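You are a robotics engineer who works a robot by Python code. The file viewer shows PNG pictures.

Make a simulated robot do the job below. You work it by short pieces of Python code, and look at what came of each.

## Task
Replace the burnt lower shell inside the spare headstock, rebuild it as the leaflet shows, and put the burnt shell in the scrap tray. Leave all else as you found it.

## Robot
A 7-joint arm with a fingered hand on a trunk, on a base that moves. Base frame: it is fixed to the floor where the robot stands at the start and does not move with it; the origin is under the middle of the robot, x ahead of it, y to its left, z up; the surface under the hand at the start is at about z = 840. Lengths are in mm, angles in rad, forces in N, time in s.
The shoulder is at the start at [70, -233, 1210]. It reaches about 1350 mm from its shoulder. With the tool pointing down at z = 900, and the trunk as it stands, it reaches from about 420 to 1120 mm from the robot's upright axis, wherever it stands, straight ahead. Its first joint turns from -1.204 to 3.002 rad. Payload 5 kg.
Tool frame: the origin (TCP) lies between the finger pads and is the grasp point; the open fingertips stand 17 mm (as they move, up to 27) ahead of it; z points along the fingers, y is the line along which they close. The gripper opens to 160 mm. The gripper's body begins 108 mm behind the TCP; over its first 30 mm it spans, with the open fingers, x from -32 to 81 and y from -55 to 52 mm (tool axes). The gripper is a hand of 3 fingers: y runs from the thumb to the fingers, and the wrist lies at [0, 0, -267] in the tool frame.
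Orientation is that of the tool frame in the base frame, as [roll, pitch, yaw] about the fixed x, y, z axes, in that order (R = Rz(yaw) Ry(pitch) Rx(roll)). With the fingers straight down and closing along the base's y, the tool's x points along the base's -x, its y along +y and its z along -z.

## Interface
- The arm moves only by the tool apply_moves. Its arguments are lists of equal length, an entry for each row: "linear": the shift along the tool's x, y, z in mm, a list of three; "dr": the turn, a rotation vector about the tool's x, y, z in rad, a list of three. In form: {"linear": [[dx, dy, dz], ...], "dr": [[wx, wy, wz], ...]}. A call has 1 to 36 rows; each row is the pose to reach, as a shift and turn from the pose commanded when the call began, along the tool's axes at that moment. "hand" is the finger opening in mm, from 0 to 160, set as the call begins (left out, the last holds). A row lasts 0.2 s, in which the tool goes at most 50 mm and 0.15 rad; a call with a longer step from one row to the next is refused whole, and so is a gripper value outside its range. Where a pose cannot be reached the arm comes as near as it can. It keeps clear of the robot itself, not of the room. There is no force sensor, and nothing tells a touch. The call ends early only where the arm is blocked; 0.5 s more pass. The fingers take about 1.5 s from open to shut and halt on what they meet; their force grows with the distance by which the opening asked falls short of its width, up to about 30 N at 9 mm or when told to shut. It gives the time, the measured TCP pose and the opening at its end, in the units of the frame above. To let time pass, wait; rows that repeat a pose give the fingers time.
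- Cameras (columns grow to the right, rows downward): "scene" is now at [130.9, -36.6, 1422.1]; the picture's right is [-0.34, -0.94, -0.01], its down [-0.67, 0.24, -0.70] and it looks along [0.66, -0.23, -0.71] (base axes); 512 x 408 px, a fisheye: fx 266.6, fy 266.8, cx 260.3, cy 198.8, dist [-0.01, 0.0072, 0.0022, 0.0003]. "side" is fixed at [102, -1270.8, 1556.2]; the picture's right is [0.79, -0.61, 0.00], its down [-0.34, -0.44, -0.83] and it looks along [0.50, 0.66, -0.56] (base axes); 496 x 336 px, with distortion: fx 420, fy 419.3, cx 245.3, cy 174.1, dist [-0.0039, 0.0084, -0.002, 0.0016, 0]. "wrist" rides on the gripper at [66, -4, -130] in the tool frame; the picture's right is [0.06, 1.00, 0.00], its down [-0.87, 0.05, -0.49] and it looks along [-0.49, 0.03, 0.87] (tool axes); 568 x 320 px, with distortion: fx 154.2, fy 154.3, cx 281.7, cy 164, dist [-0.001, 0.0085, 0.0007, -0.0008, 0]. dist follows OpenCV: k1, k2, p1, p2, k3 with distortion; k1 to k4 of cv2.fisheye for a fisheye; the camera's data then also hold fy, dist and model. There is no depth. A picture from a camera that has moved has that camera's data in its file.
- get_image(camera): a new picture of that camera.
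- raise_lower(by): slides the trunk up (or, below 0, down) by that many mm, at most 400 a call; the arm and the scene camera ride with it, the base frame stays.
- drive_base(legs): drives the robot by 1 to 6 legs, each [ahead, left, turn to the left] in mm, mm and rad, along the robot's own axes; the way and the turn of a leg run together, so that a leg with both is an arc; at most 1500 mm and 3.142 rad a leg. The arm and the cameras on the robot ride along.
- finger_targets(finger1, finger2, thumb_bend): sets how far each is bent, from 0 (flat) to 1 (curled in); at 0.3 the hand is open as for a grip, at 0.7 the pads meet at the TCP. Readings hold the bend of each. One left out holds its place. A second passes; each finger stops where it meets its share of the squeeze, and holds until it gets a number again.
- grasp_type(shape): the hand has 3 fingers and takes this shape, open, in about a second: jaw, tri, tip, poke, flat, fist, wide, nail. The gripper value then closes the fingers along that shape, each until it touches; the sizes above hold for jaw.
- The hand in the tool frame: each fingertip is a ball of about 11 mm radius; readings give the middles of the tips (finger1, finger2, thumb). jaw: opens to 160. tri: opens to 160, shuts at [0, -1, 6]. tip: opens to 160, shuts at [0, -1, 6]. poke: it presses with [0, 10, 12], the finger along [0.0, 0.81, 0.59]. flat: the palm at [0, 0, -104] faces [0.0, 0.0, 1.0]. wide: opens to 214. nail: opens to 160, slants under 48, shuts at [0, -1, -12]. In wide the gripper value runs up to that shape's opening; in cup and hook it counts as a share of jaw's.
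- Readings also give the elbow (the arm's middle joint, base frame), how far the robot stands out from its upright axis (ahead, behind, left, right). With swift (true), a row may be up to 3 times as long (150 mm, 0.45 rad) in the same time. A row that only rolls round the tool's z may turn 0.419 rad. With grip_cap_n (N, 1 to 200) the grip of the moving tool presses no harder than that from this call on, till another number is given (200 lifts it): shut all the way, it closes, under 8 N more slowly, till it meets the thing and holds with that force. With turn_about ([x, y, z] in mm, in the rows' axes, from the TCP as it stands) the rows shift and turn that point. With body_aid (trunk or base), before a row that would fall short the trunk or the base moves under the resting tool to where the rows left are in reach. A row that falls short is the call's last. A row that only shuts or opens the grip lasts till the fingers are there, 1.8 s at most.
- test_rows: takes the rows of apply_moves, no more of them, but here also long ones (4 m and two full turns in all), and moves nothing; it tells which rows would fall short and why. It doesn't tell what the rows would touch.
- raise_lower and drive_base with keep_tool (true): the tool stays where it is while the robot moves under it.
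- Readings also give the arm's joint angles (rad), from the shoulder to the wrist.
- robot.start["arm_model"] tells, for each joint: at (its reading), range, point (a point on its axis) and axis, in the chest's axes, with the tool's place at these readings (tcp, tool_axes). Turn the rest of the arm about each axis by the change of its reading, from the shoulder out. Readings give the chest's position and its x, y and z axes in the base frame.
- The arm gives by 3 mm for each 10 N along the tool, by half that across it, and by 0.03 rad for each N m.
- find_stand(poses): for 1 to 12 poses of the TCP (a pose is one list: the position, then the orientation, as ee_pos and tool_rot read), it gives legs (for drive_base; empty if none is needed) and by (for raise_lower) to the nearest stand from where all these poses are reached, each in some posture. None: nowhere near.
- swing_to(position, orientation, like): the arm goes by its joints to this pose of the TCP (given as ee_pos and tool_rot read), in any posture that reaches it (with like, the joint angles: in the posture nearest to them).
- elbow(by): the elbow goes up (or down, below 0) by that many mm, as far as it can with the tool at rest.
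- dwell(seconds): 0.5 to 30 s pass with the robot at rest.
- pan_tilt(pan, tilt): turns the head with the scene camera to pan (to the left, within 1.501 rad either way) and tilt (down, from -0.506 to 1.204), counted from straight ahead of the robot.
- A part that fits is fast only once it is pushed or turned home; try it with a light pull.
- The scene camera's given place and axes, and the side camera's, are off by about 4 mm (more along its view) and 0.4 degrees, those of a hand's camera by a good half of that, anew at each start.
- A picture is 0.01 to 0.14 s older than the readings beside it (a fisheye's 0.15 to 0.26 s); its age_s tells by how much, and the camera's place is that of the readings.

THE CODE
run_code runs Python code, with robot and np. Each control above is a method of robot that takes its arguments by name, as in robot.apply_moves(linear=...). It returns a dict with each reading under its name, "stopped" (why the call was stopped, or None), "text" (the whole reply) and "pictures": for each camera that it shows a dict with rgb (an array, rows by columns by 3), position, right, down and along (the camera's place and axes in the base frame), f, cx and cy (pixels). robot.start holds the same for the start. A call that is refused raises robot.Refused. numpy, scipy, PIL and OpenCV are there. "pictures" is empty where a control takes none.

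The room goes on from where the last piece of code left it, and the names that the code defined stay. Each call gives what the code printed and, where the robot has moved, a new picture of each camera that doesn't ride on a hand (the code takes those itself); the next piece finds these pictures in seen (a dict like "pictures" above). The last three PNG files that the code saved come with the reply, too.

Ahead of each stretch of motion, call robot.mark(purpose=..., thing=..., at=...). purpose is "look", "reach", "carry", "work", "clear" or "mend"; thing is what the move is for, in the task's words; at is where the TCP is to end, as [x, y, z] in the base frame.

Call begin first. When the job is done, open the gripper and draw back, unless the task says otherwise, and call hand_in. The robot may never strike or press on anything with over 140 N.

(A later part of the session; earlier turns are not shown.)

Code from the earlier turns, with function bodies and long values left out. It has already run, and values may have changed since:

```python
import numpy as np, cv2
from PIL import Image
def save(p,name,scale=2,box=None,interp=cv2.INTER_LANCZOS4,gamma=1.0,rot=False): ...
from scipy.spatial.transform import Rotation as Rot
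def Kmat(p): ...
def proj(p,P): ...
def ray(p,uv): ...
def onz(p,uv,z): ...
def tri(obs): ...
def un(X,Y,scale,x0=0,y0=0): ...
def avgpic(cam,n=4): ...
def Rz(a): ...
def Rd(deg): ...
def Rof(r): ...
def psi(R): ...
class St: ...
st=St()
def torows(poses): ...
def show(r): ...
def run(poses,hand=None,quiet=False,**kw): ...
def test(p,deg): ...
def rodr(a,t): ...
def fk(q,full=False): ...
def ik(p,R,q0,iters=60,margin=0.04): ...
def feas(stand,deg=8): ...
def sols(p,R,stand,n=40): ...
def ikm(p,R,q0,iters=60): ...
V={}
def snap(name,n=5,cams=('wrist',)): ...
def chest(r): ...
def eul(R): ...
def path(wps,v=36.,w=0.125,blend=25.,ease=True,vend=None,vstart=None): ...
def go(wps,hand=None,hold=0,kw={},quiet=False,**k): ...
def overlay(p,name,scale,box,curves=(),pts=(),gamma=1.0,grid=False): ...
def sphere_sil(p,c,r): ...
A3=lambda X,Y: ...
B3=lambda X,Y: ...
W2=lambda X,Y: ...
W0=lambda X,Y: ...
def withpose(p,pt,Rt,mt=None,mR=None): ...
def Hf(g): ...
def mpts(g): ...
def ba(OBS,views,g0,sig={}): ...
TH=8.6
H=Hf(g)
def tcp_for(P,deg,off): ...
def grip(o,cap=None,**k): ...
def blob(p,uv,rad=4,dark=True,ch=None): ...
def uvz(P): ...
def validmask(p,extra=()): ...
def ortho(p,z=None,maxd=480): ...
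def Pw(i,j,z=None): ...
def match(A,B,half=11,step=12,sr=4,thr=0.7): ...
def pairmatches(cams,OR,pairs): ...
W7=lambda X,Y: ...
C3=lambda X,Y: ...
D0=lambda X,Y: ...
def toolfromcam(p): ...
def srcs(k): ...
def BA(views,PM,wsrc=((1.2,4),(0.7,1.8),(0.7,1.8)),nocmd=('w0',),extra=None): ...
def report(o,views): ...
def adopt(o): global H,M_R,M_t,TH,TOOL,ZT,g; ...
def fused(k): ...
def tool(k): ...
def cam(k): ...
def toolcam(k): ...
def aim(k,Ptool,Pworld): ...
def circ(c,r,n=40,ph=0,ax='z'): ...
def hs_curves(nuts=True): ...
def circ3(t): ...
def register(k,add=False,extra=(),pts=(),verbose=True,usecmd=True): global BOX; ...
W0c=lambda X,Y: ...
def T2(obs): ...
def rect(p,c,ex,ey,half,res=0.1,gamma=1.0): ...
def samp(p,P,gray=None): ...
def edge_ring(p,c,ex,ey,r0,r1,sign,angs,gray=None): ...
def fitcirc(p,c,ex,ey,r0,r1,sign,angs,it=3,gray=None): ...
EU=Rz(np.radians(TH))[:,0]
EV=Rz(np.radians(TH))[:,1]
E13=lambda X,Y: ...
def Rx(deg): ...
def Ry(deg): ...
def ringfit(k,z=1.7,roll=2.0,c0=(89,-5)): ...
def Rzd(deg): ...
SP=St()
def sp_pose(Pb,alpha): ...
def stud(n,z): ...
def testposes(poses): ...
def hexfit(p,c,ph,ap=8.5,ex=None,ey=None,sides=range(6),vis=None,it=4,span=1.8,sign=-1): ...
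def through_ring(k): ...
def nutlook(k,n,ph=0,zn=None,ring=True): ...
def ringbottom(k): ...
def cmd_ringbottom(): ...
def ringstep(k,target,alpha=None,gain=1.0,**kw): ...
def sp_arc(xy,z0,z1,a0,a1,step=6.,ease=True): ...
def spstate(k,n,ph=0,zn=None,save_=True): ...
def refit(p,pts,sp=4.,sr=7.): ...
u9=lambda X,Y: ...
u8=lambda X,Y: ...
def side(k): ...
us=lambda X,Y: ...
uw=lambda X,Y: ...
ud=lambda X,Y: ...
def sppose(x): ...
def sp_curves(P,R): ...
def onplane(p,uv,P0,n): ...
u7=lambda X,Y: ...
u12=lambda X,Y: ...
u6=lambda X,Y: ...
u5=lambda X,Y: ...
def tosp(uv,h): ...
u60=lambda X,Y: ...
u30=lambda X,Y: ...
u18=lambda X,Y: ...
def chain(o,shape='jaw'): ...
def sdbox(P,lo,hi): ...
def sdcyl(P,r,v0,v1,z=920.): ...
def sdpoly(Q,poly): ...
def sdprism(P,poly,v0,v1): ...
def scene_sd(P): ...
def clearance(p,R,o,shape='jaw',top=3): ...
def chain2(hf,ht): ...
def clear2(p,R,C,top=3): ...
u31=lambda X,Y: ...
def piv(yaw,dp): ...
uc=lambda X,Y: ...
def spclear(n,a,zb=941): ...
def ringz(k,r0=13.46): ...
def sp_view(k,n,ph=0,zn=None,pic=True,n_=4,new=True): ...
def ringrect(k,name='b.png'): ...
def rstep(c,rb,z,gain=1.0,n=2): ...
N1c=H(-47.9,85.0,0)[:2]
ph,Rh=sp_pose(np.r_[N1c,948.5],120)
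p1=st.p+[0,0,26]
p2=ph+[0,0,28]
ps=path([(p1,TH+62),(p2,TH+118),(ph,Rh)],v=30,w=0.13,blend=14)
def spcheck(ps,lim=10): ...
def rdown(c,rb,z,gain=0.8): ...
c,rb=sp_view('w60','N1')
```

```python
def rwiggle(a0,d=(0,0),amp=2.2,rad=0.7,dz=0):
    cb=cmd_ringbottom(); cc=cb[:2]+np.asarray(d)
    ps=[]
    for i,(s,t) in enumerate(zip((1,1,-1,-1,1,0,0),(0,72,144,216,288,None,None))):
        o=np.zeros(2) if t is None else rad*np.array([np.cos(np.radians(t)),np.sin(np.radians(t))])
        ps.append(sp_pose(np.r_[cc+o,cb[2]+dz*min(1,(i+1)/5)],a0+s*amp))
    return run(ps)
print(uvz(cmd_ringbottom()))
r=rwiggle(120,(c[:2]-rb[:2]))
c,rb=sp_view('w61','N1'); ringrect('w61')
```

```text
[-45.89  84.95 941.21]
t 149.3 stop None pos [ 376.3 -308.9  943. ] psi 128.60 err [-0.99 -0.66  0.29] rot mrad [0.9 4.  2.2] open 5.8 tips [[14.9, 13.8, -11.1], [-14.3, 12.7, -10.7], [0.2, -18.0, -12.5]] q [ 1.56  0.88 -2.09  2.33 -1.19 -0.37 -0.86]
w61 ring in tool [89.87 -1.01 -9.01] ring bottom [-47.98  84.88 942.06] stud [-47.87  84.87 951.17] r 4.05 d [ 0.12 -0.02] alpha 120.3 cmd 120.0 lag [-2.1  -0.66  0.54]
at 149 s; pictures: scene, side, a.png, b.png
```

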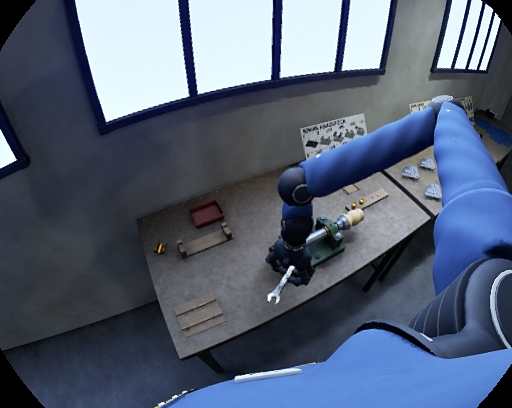

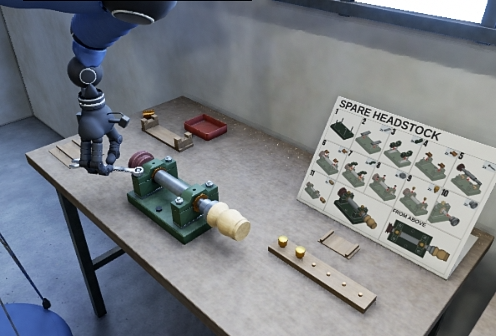

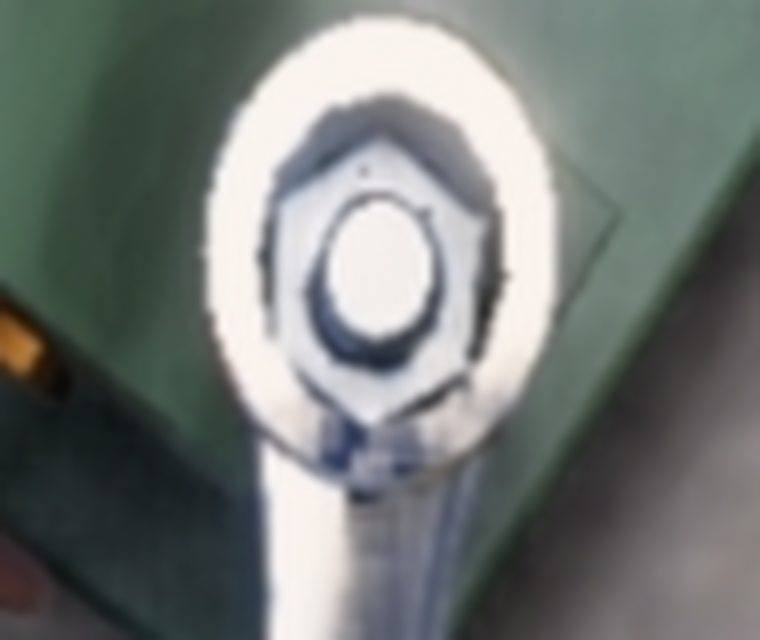

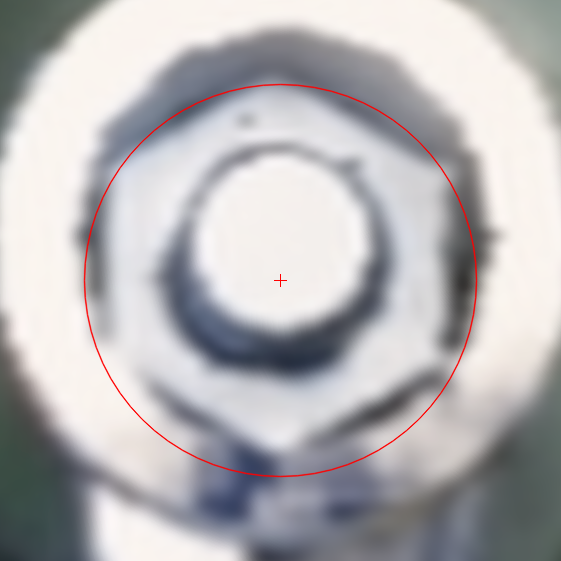

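```python
cb=cmd_ringbottom(); cc=cb[:2]+np.array([0.2,0.2]); zc=cb[2]
robot.mark(purpose="work",thing="loosen the near rear nut with the spanner",at=list(map(float,sp_pose(np.r_[cc,zc],190)[0])))
ps=sp_arc(cc,zc,zc+0.8,120,190,step=7)
spcheck(ps,5)
r=run(ps)
c,rb=sp_view('w62','N1'); ringrect('w62')
```

```text
[-94.16 160.94 942.73] (0.6, 'cap1', [103.0, -14.0, 3.0])
[-98.91 157.66 942.77] (0.4, 'cap1', [103.0, -14.0, 3.0])
[-106.34  151.54  942.84] (0.3, 'cap1', [103.0, -14.0, 3.0])
[-113.06  144.67  942.91] (0.3, 'cap1', [103.0, -14.0, 3.0])
[-119.02  137.11  942.98] (0.5, 'cap1', [103.0, -14.0, 3.0])
[-124.13  128.96  943.05] (0.9, 'cap1', [103.0, -14.0, 3.0])
[-128.34  120.31  943.12] (1.5, 'cap1', [103.0, -14.0, 3.0])
[-131.6   111.26  943.19] (2.2, 'cap1', [103.0, -14.0, 3.0])
[-133.87  101.92  943.26] (3.1, 'cap1', [103.0, -14.0, 3.0])
[-135.13   92.38  943.33] (4.1, 'cap1', [103.0, -14.0, 3.0])
[-134.56   73.18  943.47] (3.9, 'cap1', [103.0, 12.0, 3.0])
[-133.78   68.43  943.51] (3.4, 'cap1', [103.0, 12.0, 3.0])
t 152.4 stop None pos [ 349.7 -409.6  944.4] psi -161.38 err [-0.04 -2.36  0.89] rot mrad [2.7 3.2 2.5] open 5.8 tips [[14.7, 12.5, -10.3], [-14.3, 12.7, -10.7], [0.2, -18.0, -12.5]] q [ 1.6   1.14 -2.15  2.35 -1.15 -0.38 -2.34]
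w62 ring in tool [89.71 -0.9  -7.63] ring bottom [-47.71  84.59 941.58] stud [-47.66  84.77 951.17] r 4.03 d [0.05 0.18] alpha -169.7 cmd -170.0 lag [-1.72 -0.94  0.47]
at 152 s; pictures: scene, side, a.png, b.png
```

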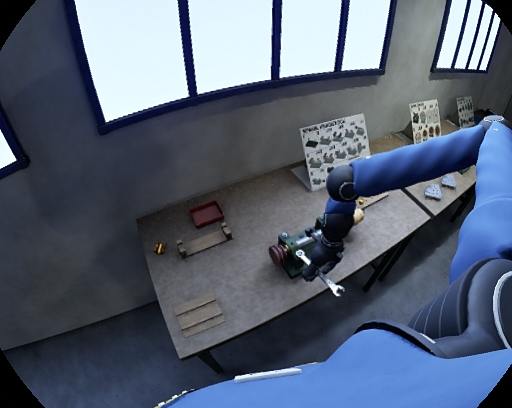

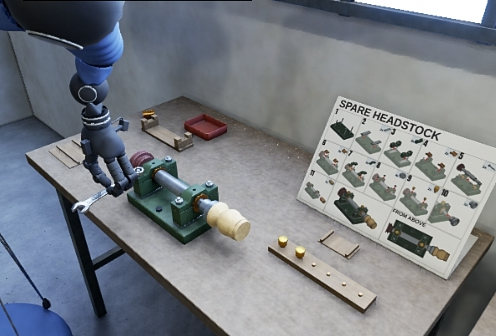

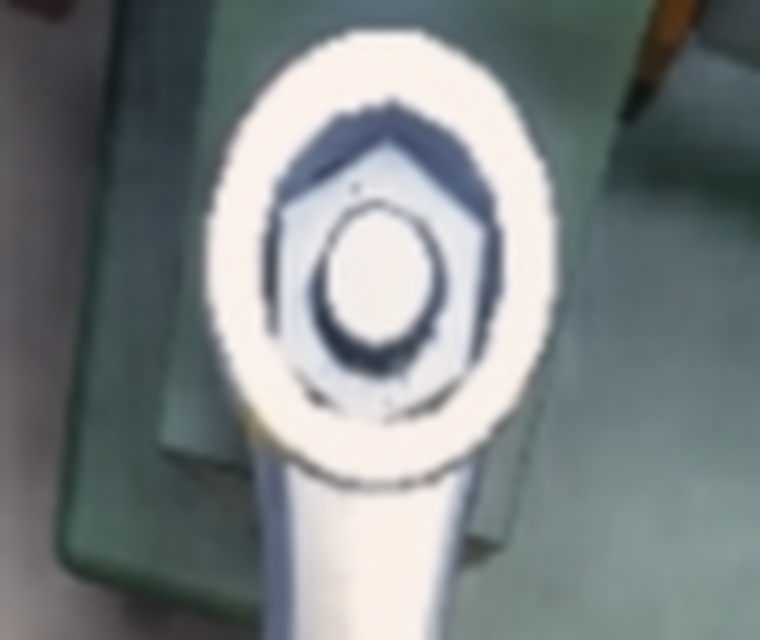

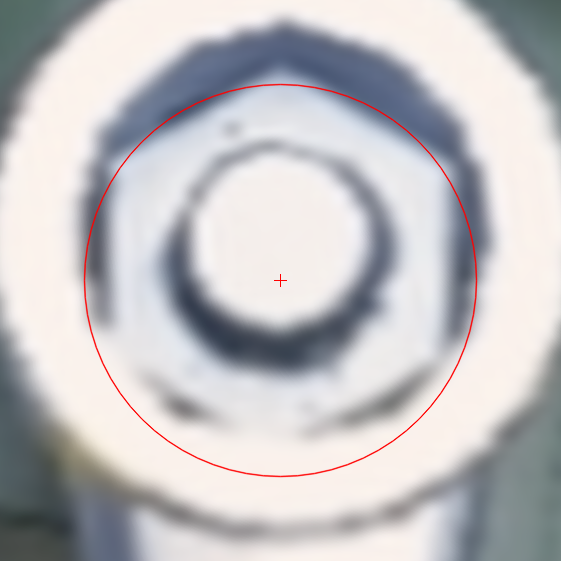

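```python
def rlift(a0,d=(0,0),dzs=(0.3,1.2,2.3,3.4,4.6,6.0),das=(-1.2,-0.6,0.4,-0.8,0.3,-0.3)):
    cb=cmd_ringbottom(); cc=cb[:2]+np.asarray(d)
    return run([sp_pose(np.r_[cc,cb[2]+dz],a0+da) for dz,da in zip(dzs,das)])
robot.mark(purpose="clear",thing="spanner off the near rear nut",at=list(map(float,st.p+[0,0,6])))
r=rlift(190,(st.R[:,1]*0.6)[:2])
c,rb=sp_view('w63','N1'); ringrect('w63')
```

```text
t 154.1 stop None pos [ 349.8 -410.1  949.6] psi -161.43 err [ 0.02 -2.73  0.09] rot mrad [5.2 2.  6.8] open 5.9 tips [[14.7, 12.5, -10.3], [-14.3, 12.7, -10.7], [0.2, -18.0, -12.5]] q [ 1.61  1.15 -2.15  2.36 -1.15 -0.37 -2.34]
w63 ring in tool [89.8 -1.2 -7. ] ring bottom [-46.33  83.7  946.5 ] stud [-47.81  84.79 951.17] r 4.05 d [-1.48  1.09] alpha -169.8 cmd -170.3 lag [-0.23 -1.65 -0.1 ]
at 154 s; pictures: scene, side, a.png, b.png
```

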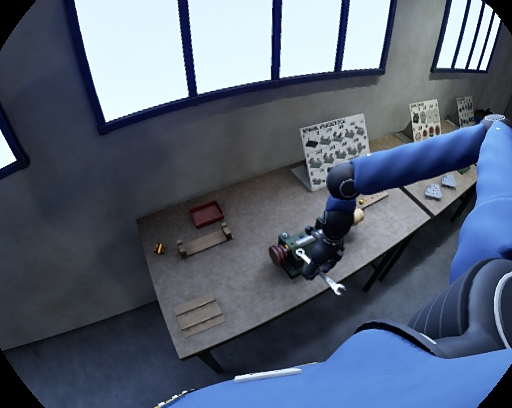

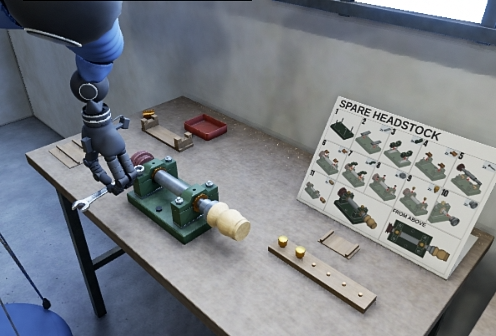

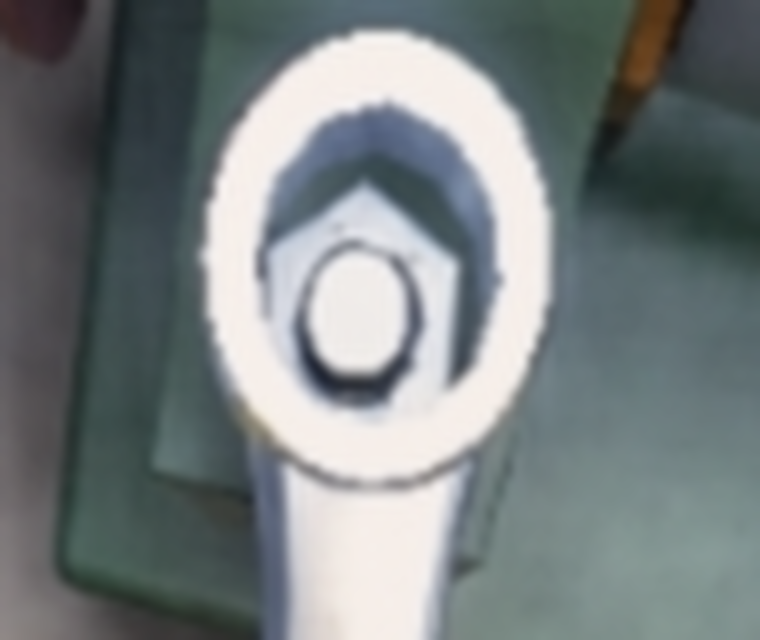

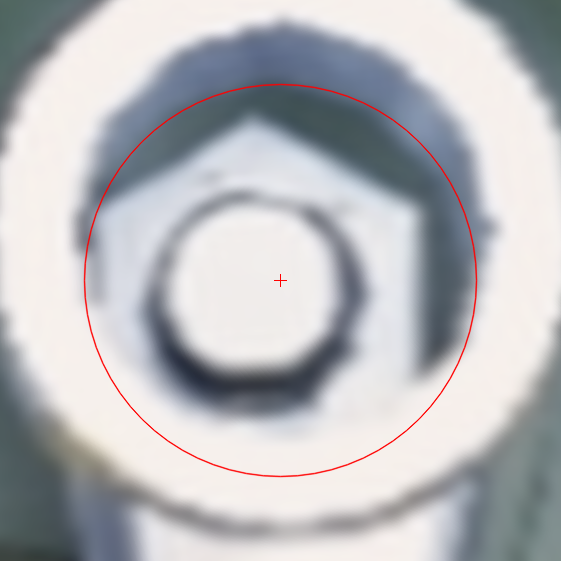

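```python
SP.top=np.array([89.8,-1.2,-7.0]); SP.R=Ry(-1.5)
N3c=H(-47.8+1.3,-85+0.5,0)[:2]
ph,Rh=sp_pose(np.r_[N3c,948.0],120)
robot.mark(purpose="carry",thing="spanner to the near front nut",at=list(map(float,ph)))
p1=st.p+[0,0,20]; p2=ph+[0,0,21]
ps=path([(p1,sp_pose(np.zeros(3),188)[1]),(p2,sp_pose(np.zeros(3),121)[1]),(ph,Rh)],v=30,w=0.13,blend=9)
spcheck(ps,6)
print(len(ps),testposes(ps+sp_arc(N3c,948,948,120,192,step=8)))
r=run(ps)
c,rb=sp_view('w64','N3'); ringrect('w64')
a=np.hstack([cv2.resize(V[k]['rgb'][120:250,245:320],None,fx=6,fy=6,interpolation=cv2.INTER_LANCZOS4) for k in ('w40','w52','w64')])
Image.fromarray(a).save('c.png')
```

```text
[-92.33  -7.52 949.65] (5.0, 'cap2', [103.0, -14.0, 4.0])
13 every row is in reach
fingertips at the last pose, as now bent (base frame): [[394.0, -585.0, 961.0], [366.0, -596.0, 960.0], [369.0, -561.0, 962.0]]
t 157.4 stop None pos [ 403.6 -475.7  948.9] psi 128.43 err [ 1.66  0.55 -0.75] rot mrad [ 1.5  3.2 -0.8] open 5.8 tips [[14.7, 12.5, -10.3], [-14.3, 12.7, -10.7], [0.2, -18.0, -12.5]] q [ 1.66  1.22 -2.14  2.23 -1.17 -0.29 -1.29]
w64 ring in tool [89.72 -1.29 -7.82] ring bottom [-47.04 -84.65 947.31] stud [-48.37 -85.2  951.17] r 4.00 d [-1.33 -0.55] alpha 120.3 cmd 120.0 lag [-0.95 -0.63 -1.25]
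at 157 s; pictures: scene, side, a.png, b.png, c.png
```

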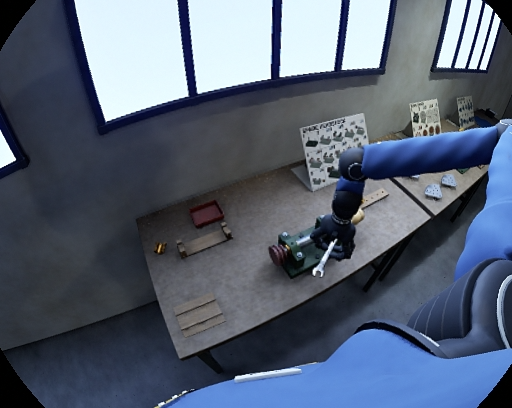

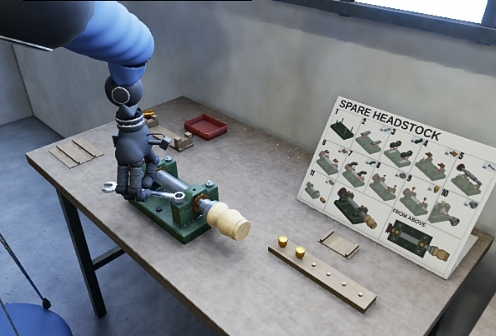

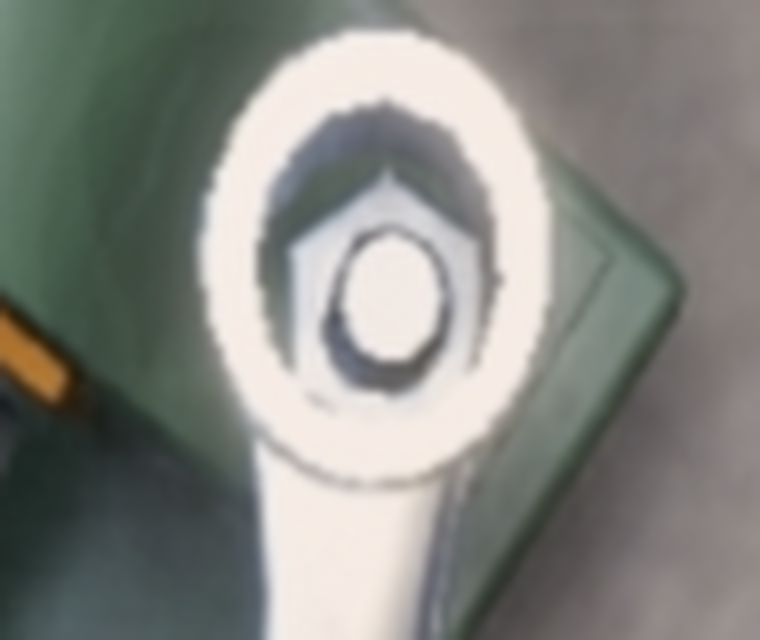

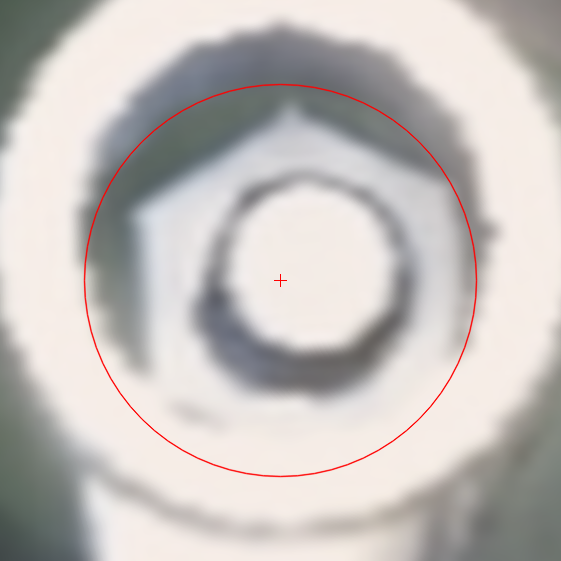

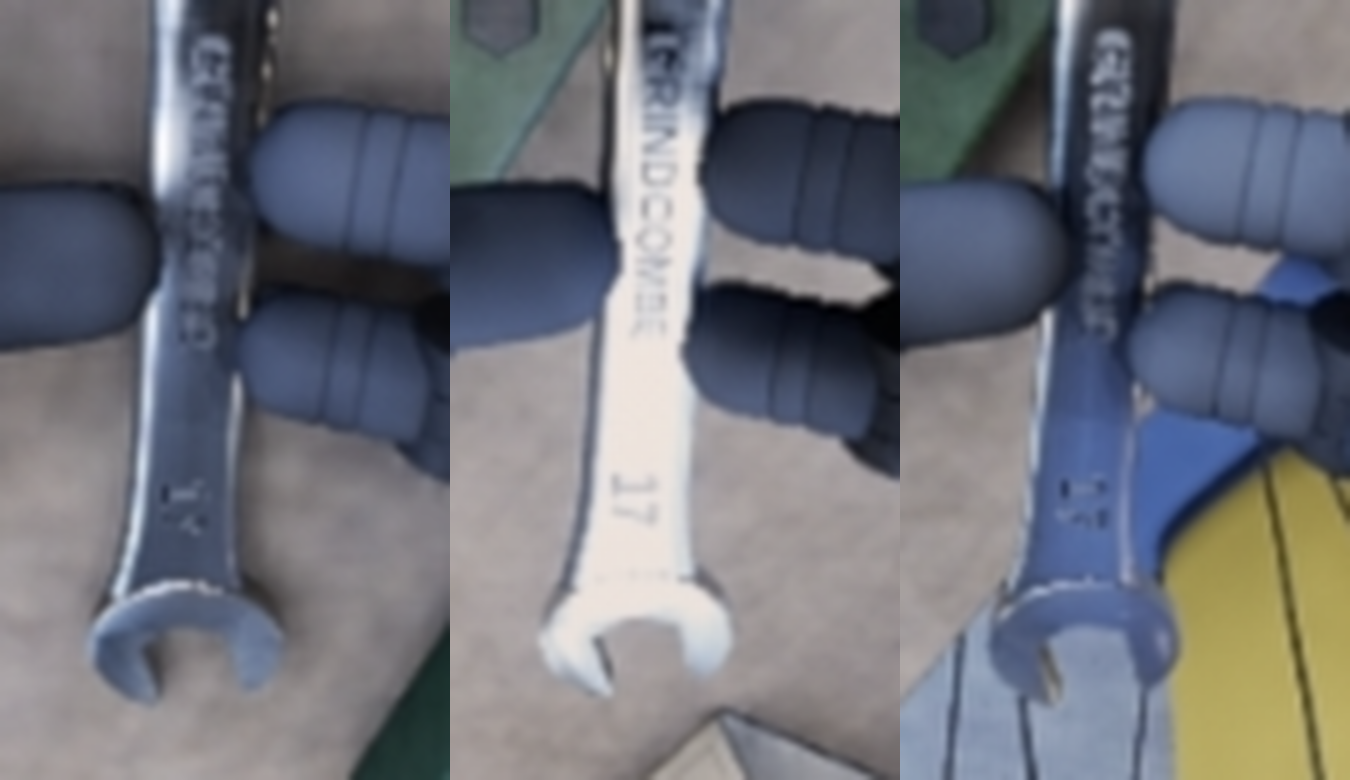

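```python
for k,n in (('w64','N3'),('w59','N1'),('w58','N1'),('w52','N2'),('w51','N2')):
    for ph in (0,4): nutlook(k,n,ph,945.3)
SP.top=np.array([89.72,-1.29,-7.4])
cb=cmd_ringbottom(); d=np.r_[(c[:2]-rb[:2])*0.9,-0.3]
robot.mark(purpose="work",thing="spanner ring onto the near front nut",at=list(map(float,sp_pose(np.r_[N3c,942],123.5)[0])))
r=run([sp_pose(cb+d*0.6,122.3),sp_pose(cb+d,123.5),sp_pose(cb+d,123.5)])
c,rb=sp_view('w65','N3'); ringrect('w65')
```

```text
N3 stud [-48.37 -85.2  951.17] r 4.00 hex (array([-48.76, -85.14, 945.3 ]), 'phase 3.2 ap 8.55 n 11 sd 0.04')
N3 stud [-48.37 -85.2  951.17] r 4.00 hex (array([-48.76, -85.14, 945.3 ]), 'phase 3.2 ap 8.55 n 11 sd 0.04')
N1 stud [-48.05  85.2  951.17] r 4.04 hex None
N1 stud [-48.05  85.2  951.17] r 4.04 hex None
N1 stud [-47.92  85.33 951.17] r 4.08 hex (array([-49.78,  88.89, 945.3 ]), 'phase 1.6 ap 8.45 n 15 sd 0.58')
N1 stud [-47.92  85.33 951.17] r 4.08 hex (array([-47.71,  85.81, 945.3 ]), 'phase 1.4 ap 8.36 n 12 sd 0.15')
N2 stud [ 49.06  84.97 951.17] r 3.97 hex None
N2 stud [ 49.06  84.97 951.17] r 3.97 hex None
N2 stud [ 49.06  84.9  951.17] r 4.00 hex None
N2 stud [ 49.06  84.9  951.17] r 4.00 hex None
t 158.2 stop None pos [ 397.4 -479.9  949.9] psi 132.16 err [0.69 0.6  0.55] rot mrad [-1.8 -2.2  3.1] open 5.8 tips [[14.7, 12.5, -10.3], [-14.3, 12.7, -10.7], [0.2, -18.0, -12.5]] q [ 1.66  1.23 -2.14  2.24 -1.16 -0.3  -1.36]
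w65 ring in tool [89.68 -1.27 -8.01] ring bottom [-48.29 -85.32 947.98] stud [-48.57 -85.28 951.17] r 4.00 d [-0.29  0.04] alpha 123.6 cmd 123.5 lag [-0.69 -0.63 -0.91]
at 158 s; pictures: scene, side, a.png, b.png
```

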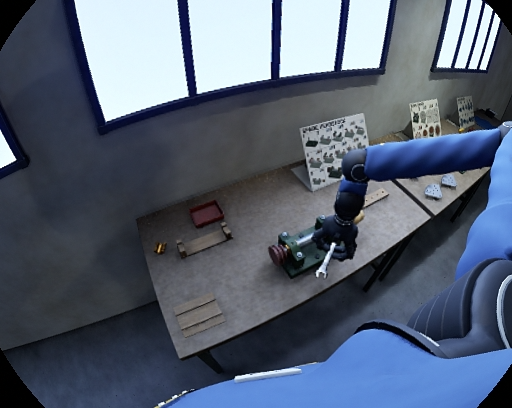

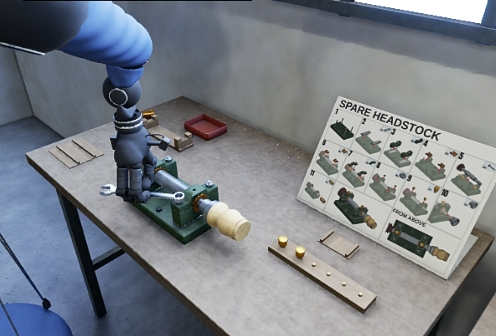

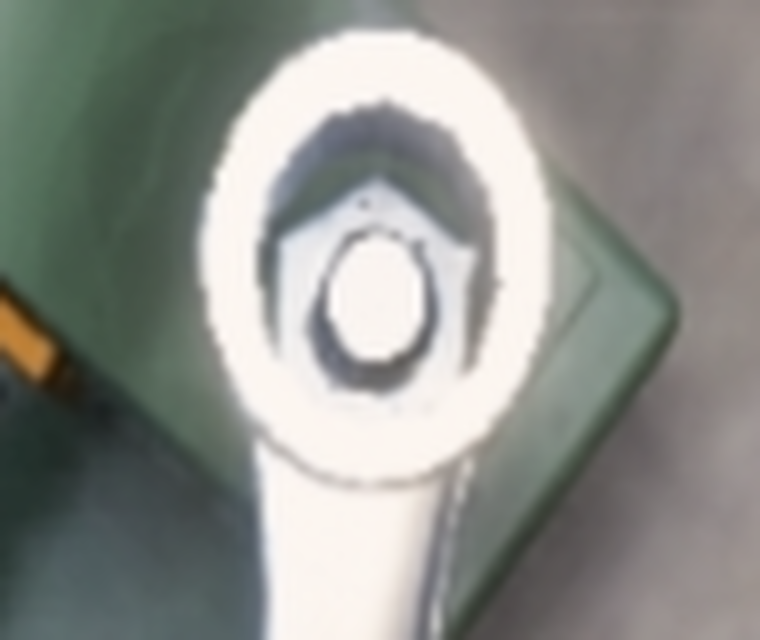

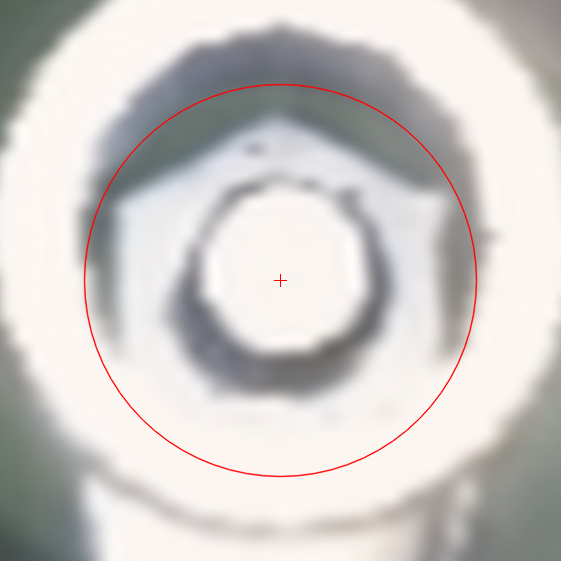

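```python
HOME={'N1':1.0,'N2':0.3,'N3':3.5,'N4':0.0}
r=rdown(c,rb,942.0,0.6)
c,rb=sp_view('w66','N3'); ringrect('w66')
```

```text
t 159.7 stop None pos [ 397.1 -481.6  944. ] psi 132.04 err [ 0.57 -1.09  0.63] rot mrad [-3.3 -3.5  1.1] open 5.2 tips [[14.7, 12.5, -10.3], [-14.3, 12.7, -10.7], [0.2, -18.0, -12.5]] q [ 1.64  1.23 -2.14  2.23 -1.16 -0.31 -1.37]
w66 ring in tool [89.68 -1.08 -8.54] ring bottom [-48.72 -85.3  942.98] stud [-48.48 -85.22 951.17] r 3.97 d [0.24 0.08] alpha 123.6 cmd 123.5 lag [-0.77 -0.43 -0.54]
at 160 s; pictures: scene, side, a.png, b.png
```

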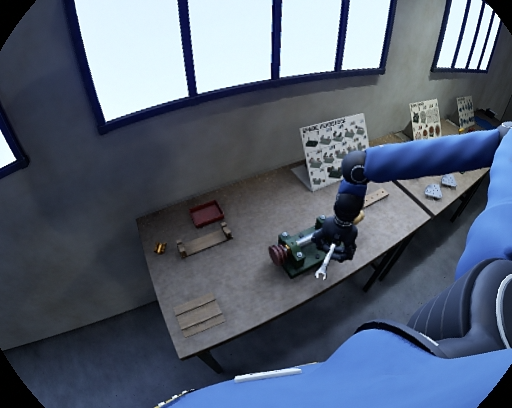

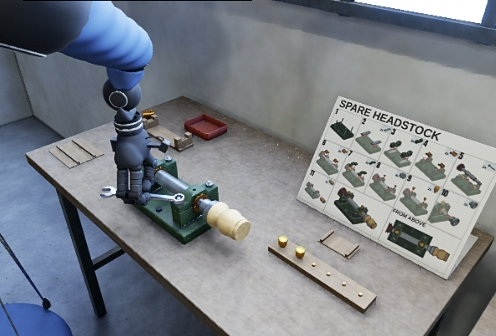

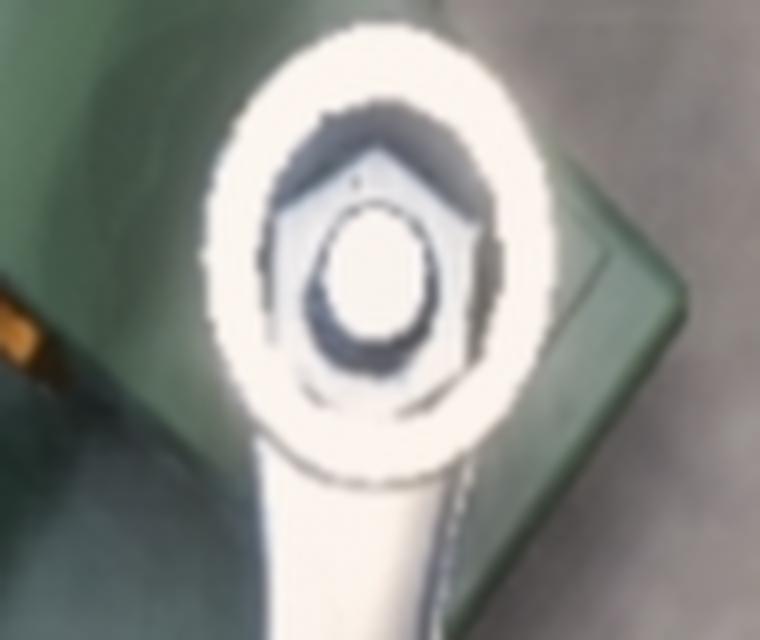

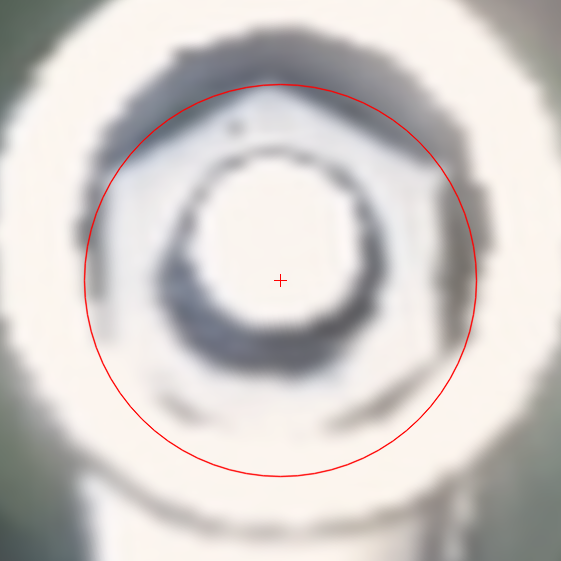

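```python
cb=cmd_ringbottom(); cc=cb[:2]; zc=cb[2]
robot.mark(purpose="work",thing="loosen the near front nut with the spanner",at=list(map(float,sp_pose(np.r_[cc,zc],185)[0])))
ps=sp_arc(cc,zc,zc,123.5,185,step=7); n=len(ps)
ps=[(p+(i+1)/n*(-0.7*EU+0.3*EV),R) for i,(p,R) in enumerate(ps)]
r=run(ps)
c,rb=sp_view('w67','N3'); ringrect('w67','c.png')
robot.mark(purpose="clear",thing="spanner off the near front nut",at=list(map(float,st.p+[0,0,6])))
r=rlift(185,dzs=(0.5,1.5,2.7,4,5.3,6.8))
c,rb=sp_view('w68','N3'); ringrect('w68')
```

```text
t 162.6 stop None pos [ 370.5 -568.6  943.8] psi -166.81 err [ 0.61 -0.51  0.43] rot mrad [ 4.5  5.4 -5.1] open 5.3 tips [[14.7, 12.5, -10.3], [-14.3, 12.7, -10.7], [0.2, -18.0, -12.5]] q [ 1.69  1.44 -2.16  2.18 -1.15 -0.26 -2.69]
w67 ring in tool [89.72 -1.06 -8.49] ring bottom [-48.33 -85.82 943.01] stud [-48.24 -85.5  951.17] r 4.00 d [0.09 0.32] alpha -175.2 cmd -175.0 lag [ 0.13 -0.66  0.02]
t 164.3 stop None pos [ 368.9 -569.1  951.7] psi -166.70 err [-0.87 -1.46  1.53] rot mrad [ 2.  -1.4  2. ] open 5.3 tips [[14.7, 12.5, -10.3], [-14.3, 12.7, -10.7], [0.2, -18.0, -12.5]] q [ 1.7   1.45 -2.15  2.19 -1.16 -0.26 -2.68]
w68 ring in tool [89.81 -1.37 -8.62] ring bottom [-49.02 -85.74 950.39] stud [-48.25 -85.41 951.17] r 4.00 d [0.78 0.33] alpha -175.2 cmd -175.3 lag [-0.48 -1.5   0.06]
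at 164 s; pictures: scene, side, c.png, a.png, b.png
```

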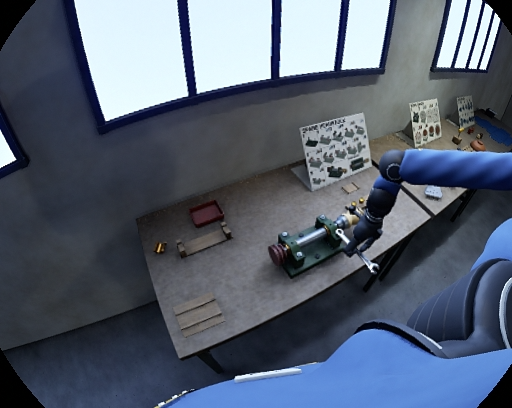

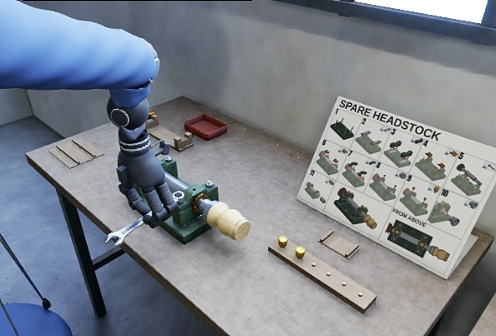

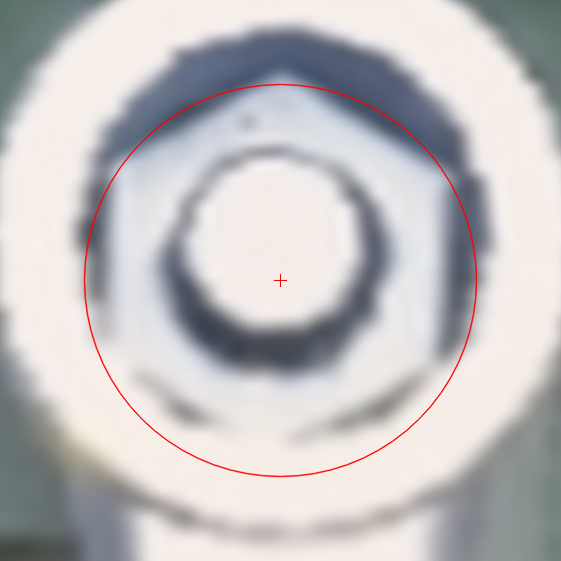

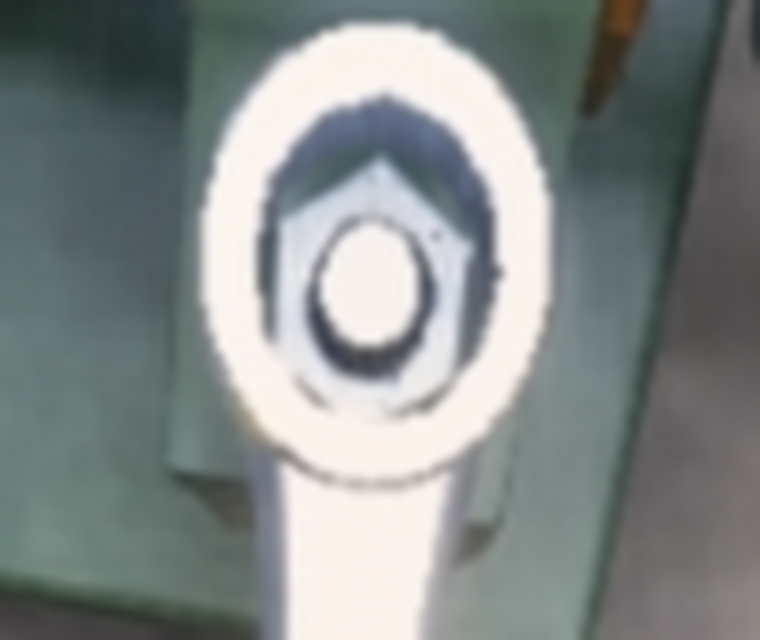

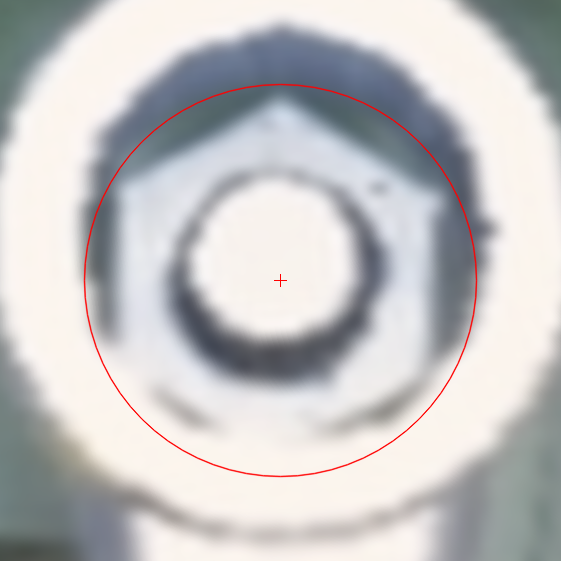

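```python
SP.top=np.array([89.8,-1.35,-8.5]); SP.R=Ry(-0.7)
aR=-82.9-TH+0.0
RB=H(190.1,-297.2,848.6)
ph,Rh=sp_pose(RB+[0,0,9],aR)
print(uvz(ph))
robot.mark(purpose="carry",thing="spanner to its rest",at=list(map(float,ph-[0,0,9])))
p1=st.p+[0,0,42]
p2=H(150,-350,985); p3=ph+[0,0,55]
ps=path([(p1,TH+180),(H(0,-220,1000),TH+55),(p2,TH-72),(p3,TH+aR),(ph,Rh)],v=34,w=0.145,blend=25)
spcheck(ps,8)
print(len(ps),testposes(ps[::2]))
for p,R in ps[-14:]:
    e=[uvz(p+R@np.array(x)) for x in ((104,0,0),(-114,0,0),(0,75,-53))]
    print(uvz(p).round(),round(psi(R)),[round(266+0.52*(q[2]-840)-q[0]) for q in e])
```

```text
[ 189.29 -386.9   859.  ]
39 would fall short: row 13, 14, 15, 16, 17, 18, 19, 20 (row 13: joint 3, 7 at its end (1 is at the shoulder); short by 13.0 mm and 2.88 rad; another posture of the arm reaches the last pose; with body_aid the robot looks for a place from which the rows are in reach)
fingertips at the last pose, as now bent (base frame): [[748.0, -793.0, 870.0], [752.0, -823.0, 870.0], [719.0, -812.0, 871.0]]
[  82. -291.  992.] -6 [363, 152, 271]
[  92. -300.  991.] -14 [349, 147, 251]
[ 101. -308.  990.] -22 [332, 145, 232]
[ 111. -316.  989.] -31 [313, 144, 213]
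[ 121. -325.  988.] -39 [293, 145, 195]
[ 130. -333.  987.] -47 [271, 147, 178]
[ 139. -341.  985.] -55 [248, 151, 162]
[ 148. -348.  981.] -63 [224, 156, 148]
[ 165. -364.  959.] -71 [183, 142, 117]
[ 179. -377.  932.] -78 [141, 128, 87]
[ 189. -386.  902.] -83 [107, 112, 62]
[ 189. -387.  878.] -83 [95, 99, 49]
[ 189. -387.  865.] -83 [88, 92, 42]
[ 189. -387.  859.] -83 [85, 89, 39]
at 164 s; pictures: scene, side
```

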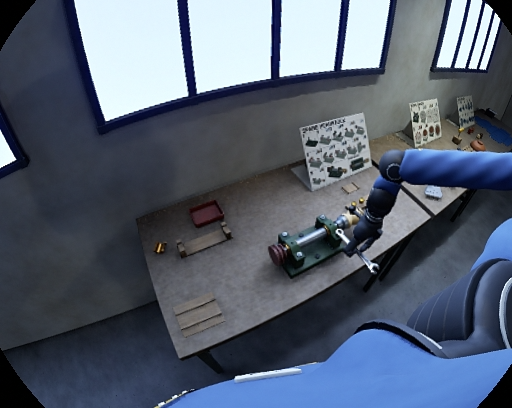

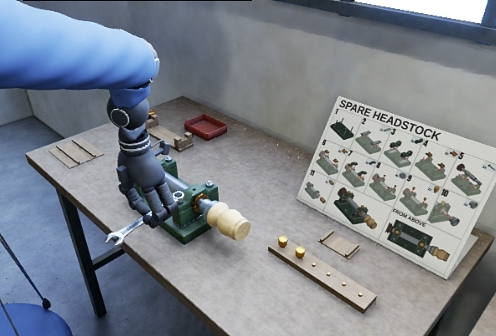

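```python
def torows(poses):
    lin=[];dr=[];prev=np.zeros(3)
    for p,R in poses:
        lin.append((st.R.T@(np.asarray(p,float)-st.p)).tolist())
        w=Rot.from_matrix(st.R.T@R).as_rotvec(); a=np.linalg.norm(w)
        if a>1e-9:
            c_=[w/a*(a+2*np.pi*k) for k in (-1,0,1)]
            w=min(c_,key=lambda x:np.linalg.norm(x-prev))
        dr.append(w.tolist()); prev=w
    return lin,dr
print(testposes(ps[::2]))
print(np.round(torows(ps)[1],3)[20:30])
```

```text
every row is in reach
fingertips at the last pose, as now bent (base frame): [[748.0, -793.0, 870.0], [752.0, -823.0, 870.0], [719.0, -812.0, 871.0]]
[[-0.04 -0.01  2.77]
 [-0.04 -0.    2.91]
 [-0.04 -0.    3.05]
 [-0.04  0.    3.19]
 [-0.04  0.    3.34]
 [-0.05  0.01  3.48]
 [-0.05  0.01  3.62]
 [-0.05  0.02  3.76]
 [-0.05  0.02  3.9 ]
 [-0.05  0.03  4.05]]
at 164 s; pictures: scene, side
```

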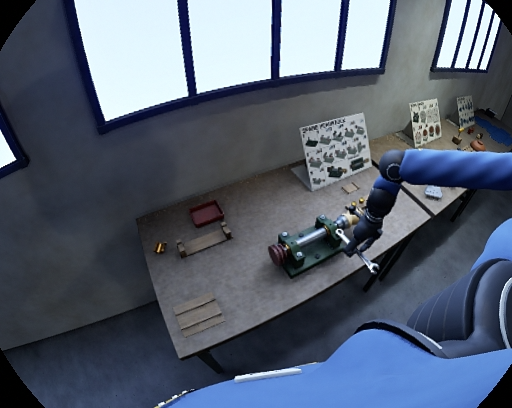

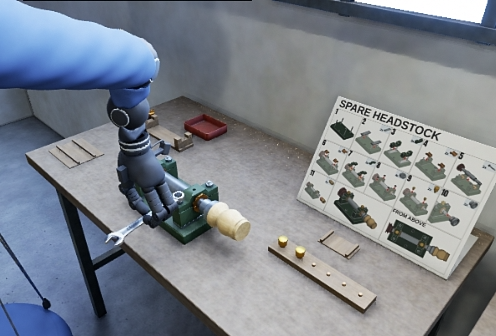

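```python
ps=path([(p1,TH+182),(H(0,-220,1000),TH+55),(p2,TH-72),(p3,TH+aR),(ph,Rh)],v=34,w=0.18,blend=25)
print(len(ps)); spcheck(ps,6)
robot.mark(purpose="carry",thing="spanner to its rest",at=list(map(float,ph-[0,0,9])))
r=run(ps,swift=True)
snap('w69',4,cams=('wrist','side')); register('w69')
print(ringz('w69'),uvz(ringbottom('w69')))
save(V['w69'],'a.png',2); save(V['w69_side'],'b.png',8,(290,200,390,280))
```

```text
33
t 171.3 stop None pos [ 739.4 -810.8  856.9] psi -82.83 err [ 2.97 -0.85 -2.1 ] rot mrad [-5.1 -1.2  1.3] open 5.2 tips [[14.7, 12.5, -10.3], [-14.3, 12.7, -10.7], [0.2, -18.0, -12.5]] q [ 1.32  0.85 -1.82  0.7  -1.15  0.21  1.36]
w69 matches 222 corr [-0.15  0.1  -0.43  2.08  0.09  0.02] res px 0.33 actual-cmd [ 2.63 -1.07 -1.61] [-3.2 -1.2  1.1]
[89.79 -1.47 -8.78] [ 192.44 -298.65  855.69]
at 171 s; pictures: scene, side, a.png, b.png
```

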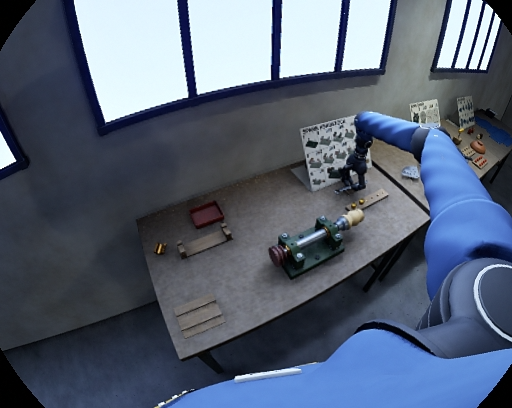

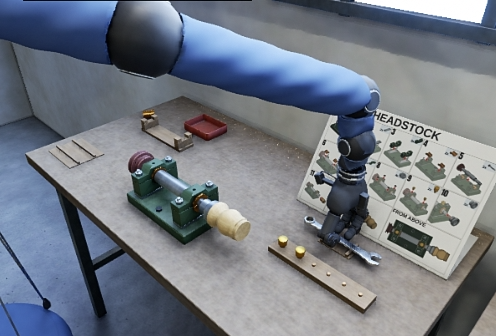

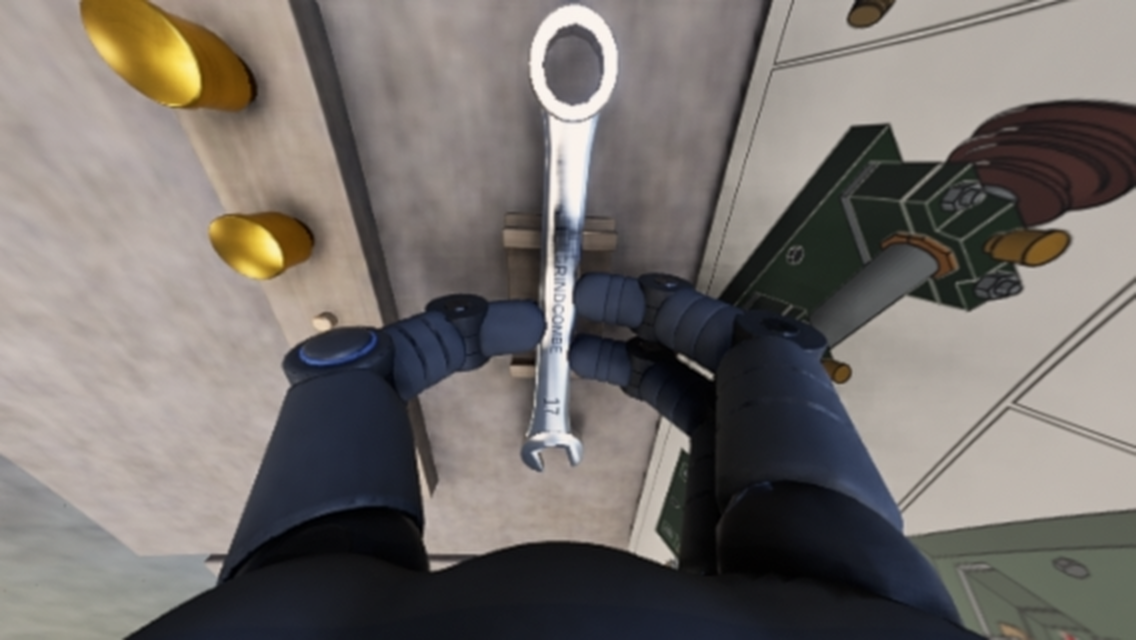

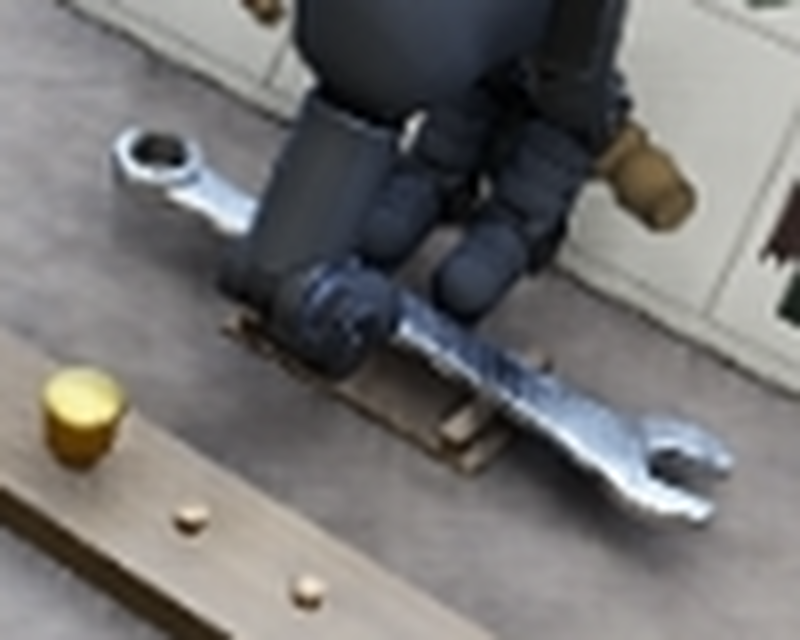

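```python
d=RB-ringbottom('w69')+[0,0,-0.2]
r=go([(st.p+d*[1,1,0.45],st.R),(st.p+d,st.R)],v=3,blend=1)
snap('w70',4,cams=('wrist','side')); register('w70')
print(ringz('w70'),uvz(ringbottom('w70')))
spanner_rest=(st.p.copy(),st.R.copy())
save(V['w70'],'a.png',4,(200,0,370,250)); save(V['w70_side'],'b.png',8,(290,200,390,280))
```

```text
t 172.9 stop None pos [ 736.2 -810.6  852.5] psi -82.88 err [ 2.3  -1.74  0.79] rot mrad [-5.  -2.2  0.3] open 5.5 tips [[14.7, 12.5, -10.3], [-14.3, 12.7, -10.7], [0.2, -18.0, -12.5]] q [ 1.31  0.85 -1.81  0.7  -1.15  0.21  1.36]
w70 matches 199 corr [0.16 0.6  0.37 5.43 2.4  1.07] res px 0.25 actual-cmd [ 2.39 -0.8   0.54] [1.1 0.7 0.2]
[89.75 -1.42 -7.05] [ 189.99 -296.89  850.95]
at 173 s; pictures: scene, side, a.png, b.png
```

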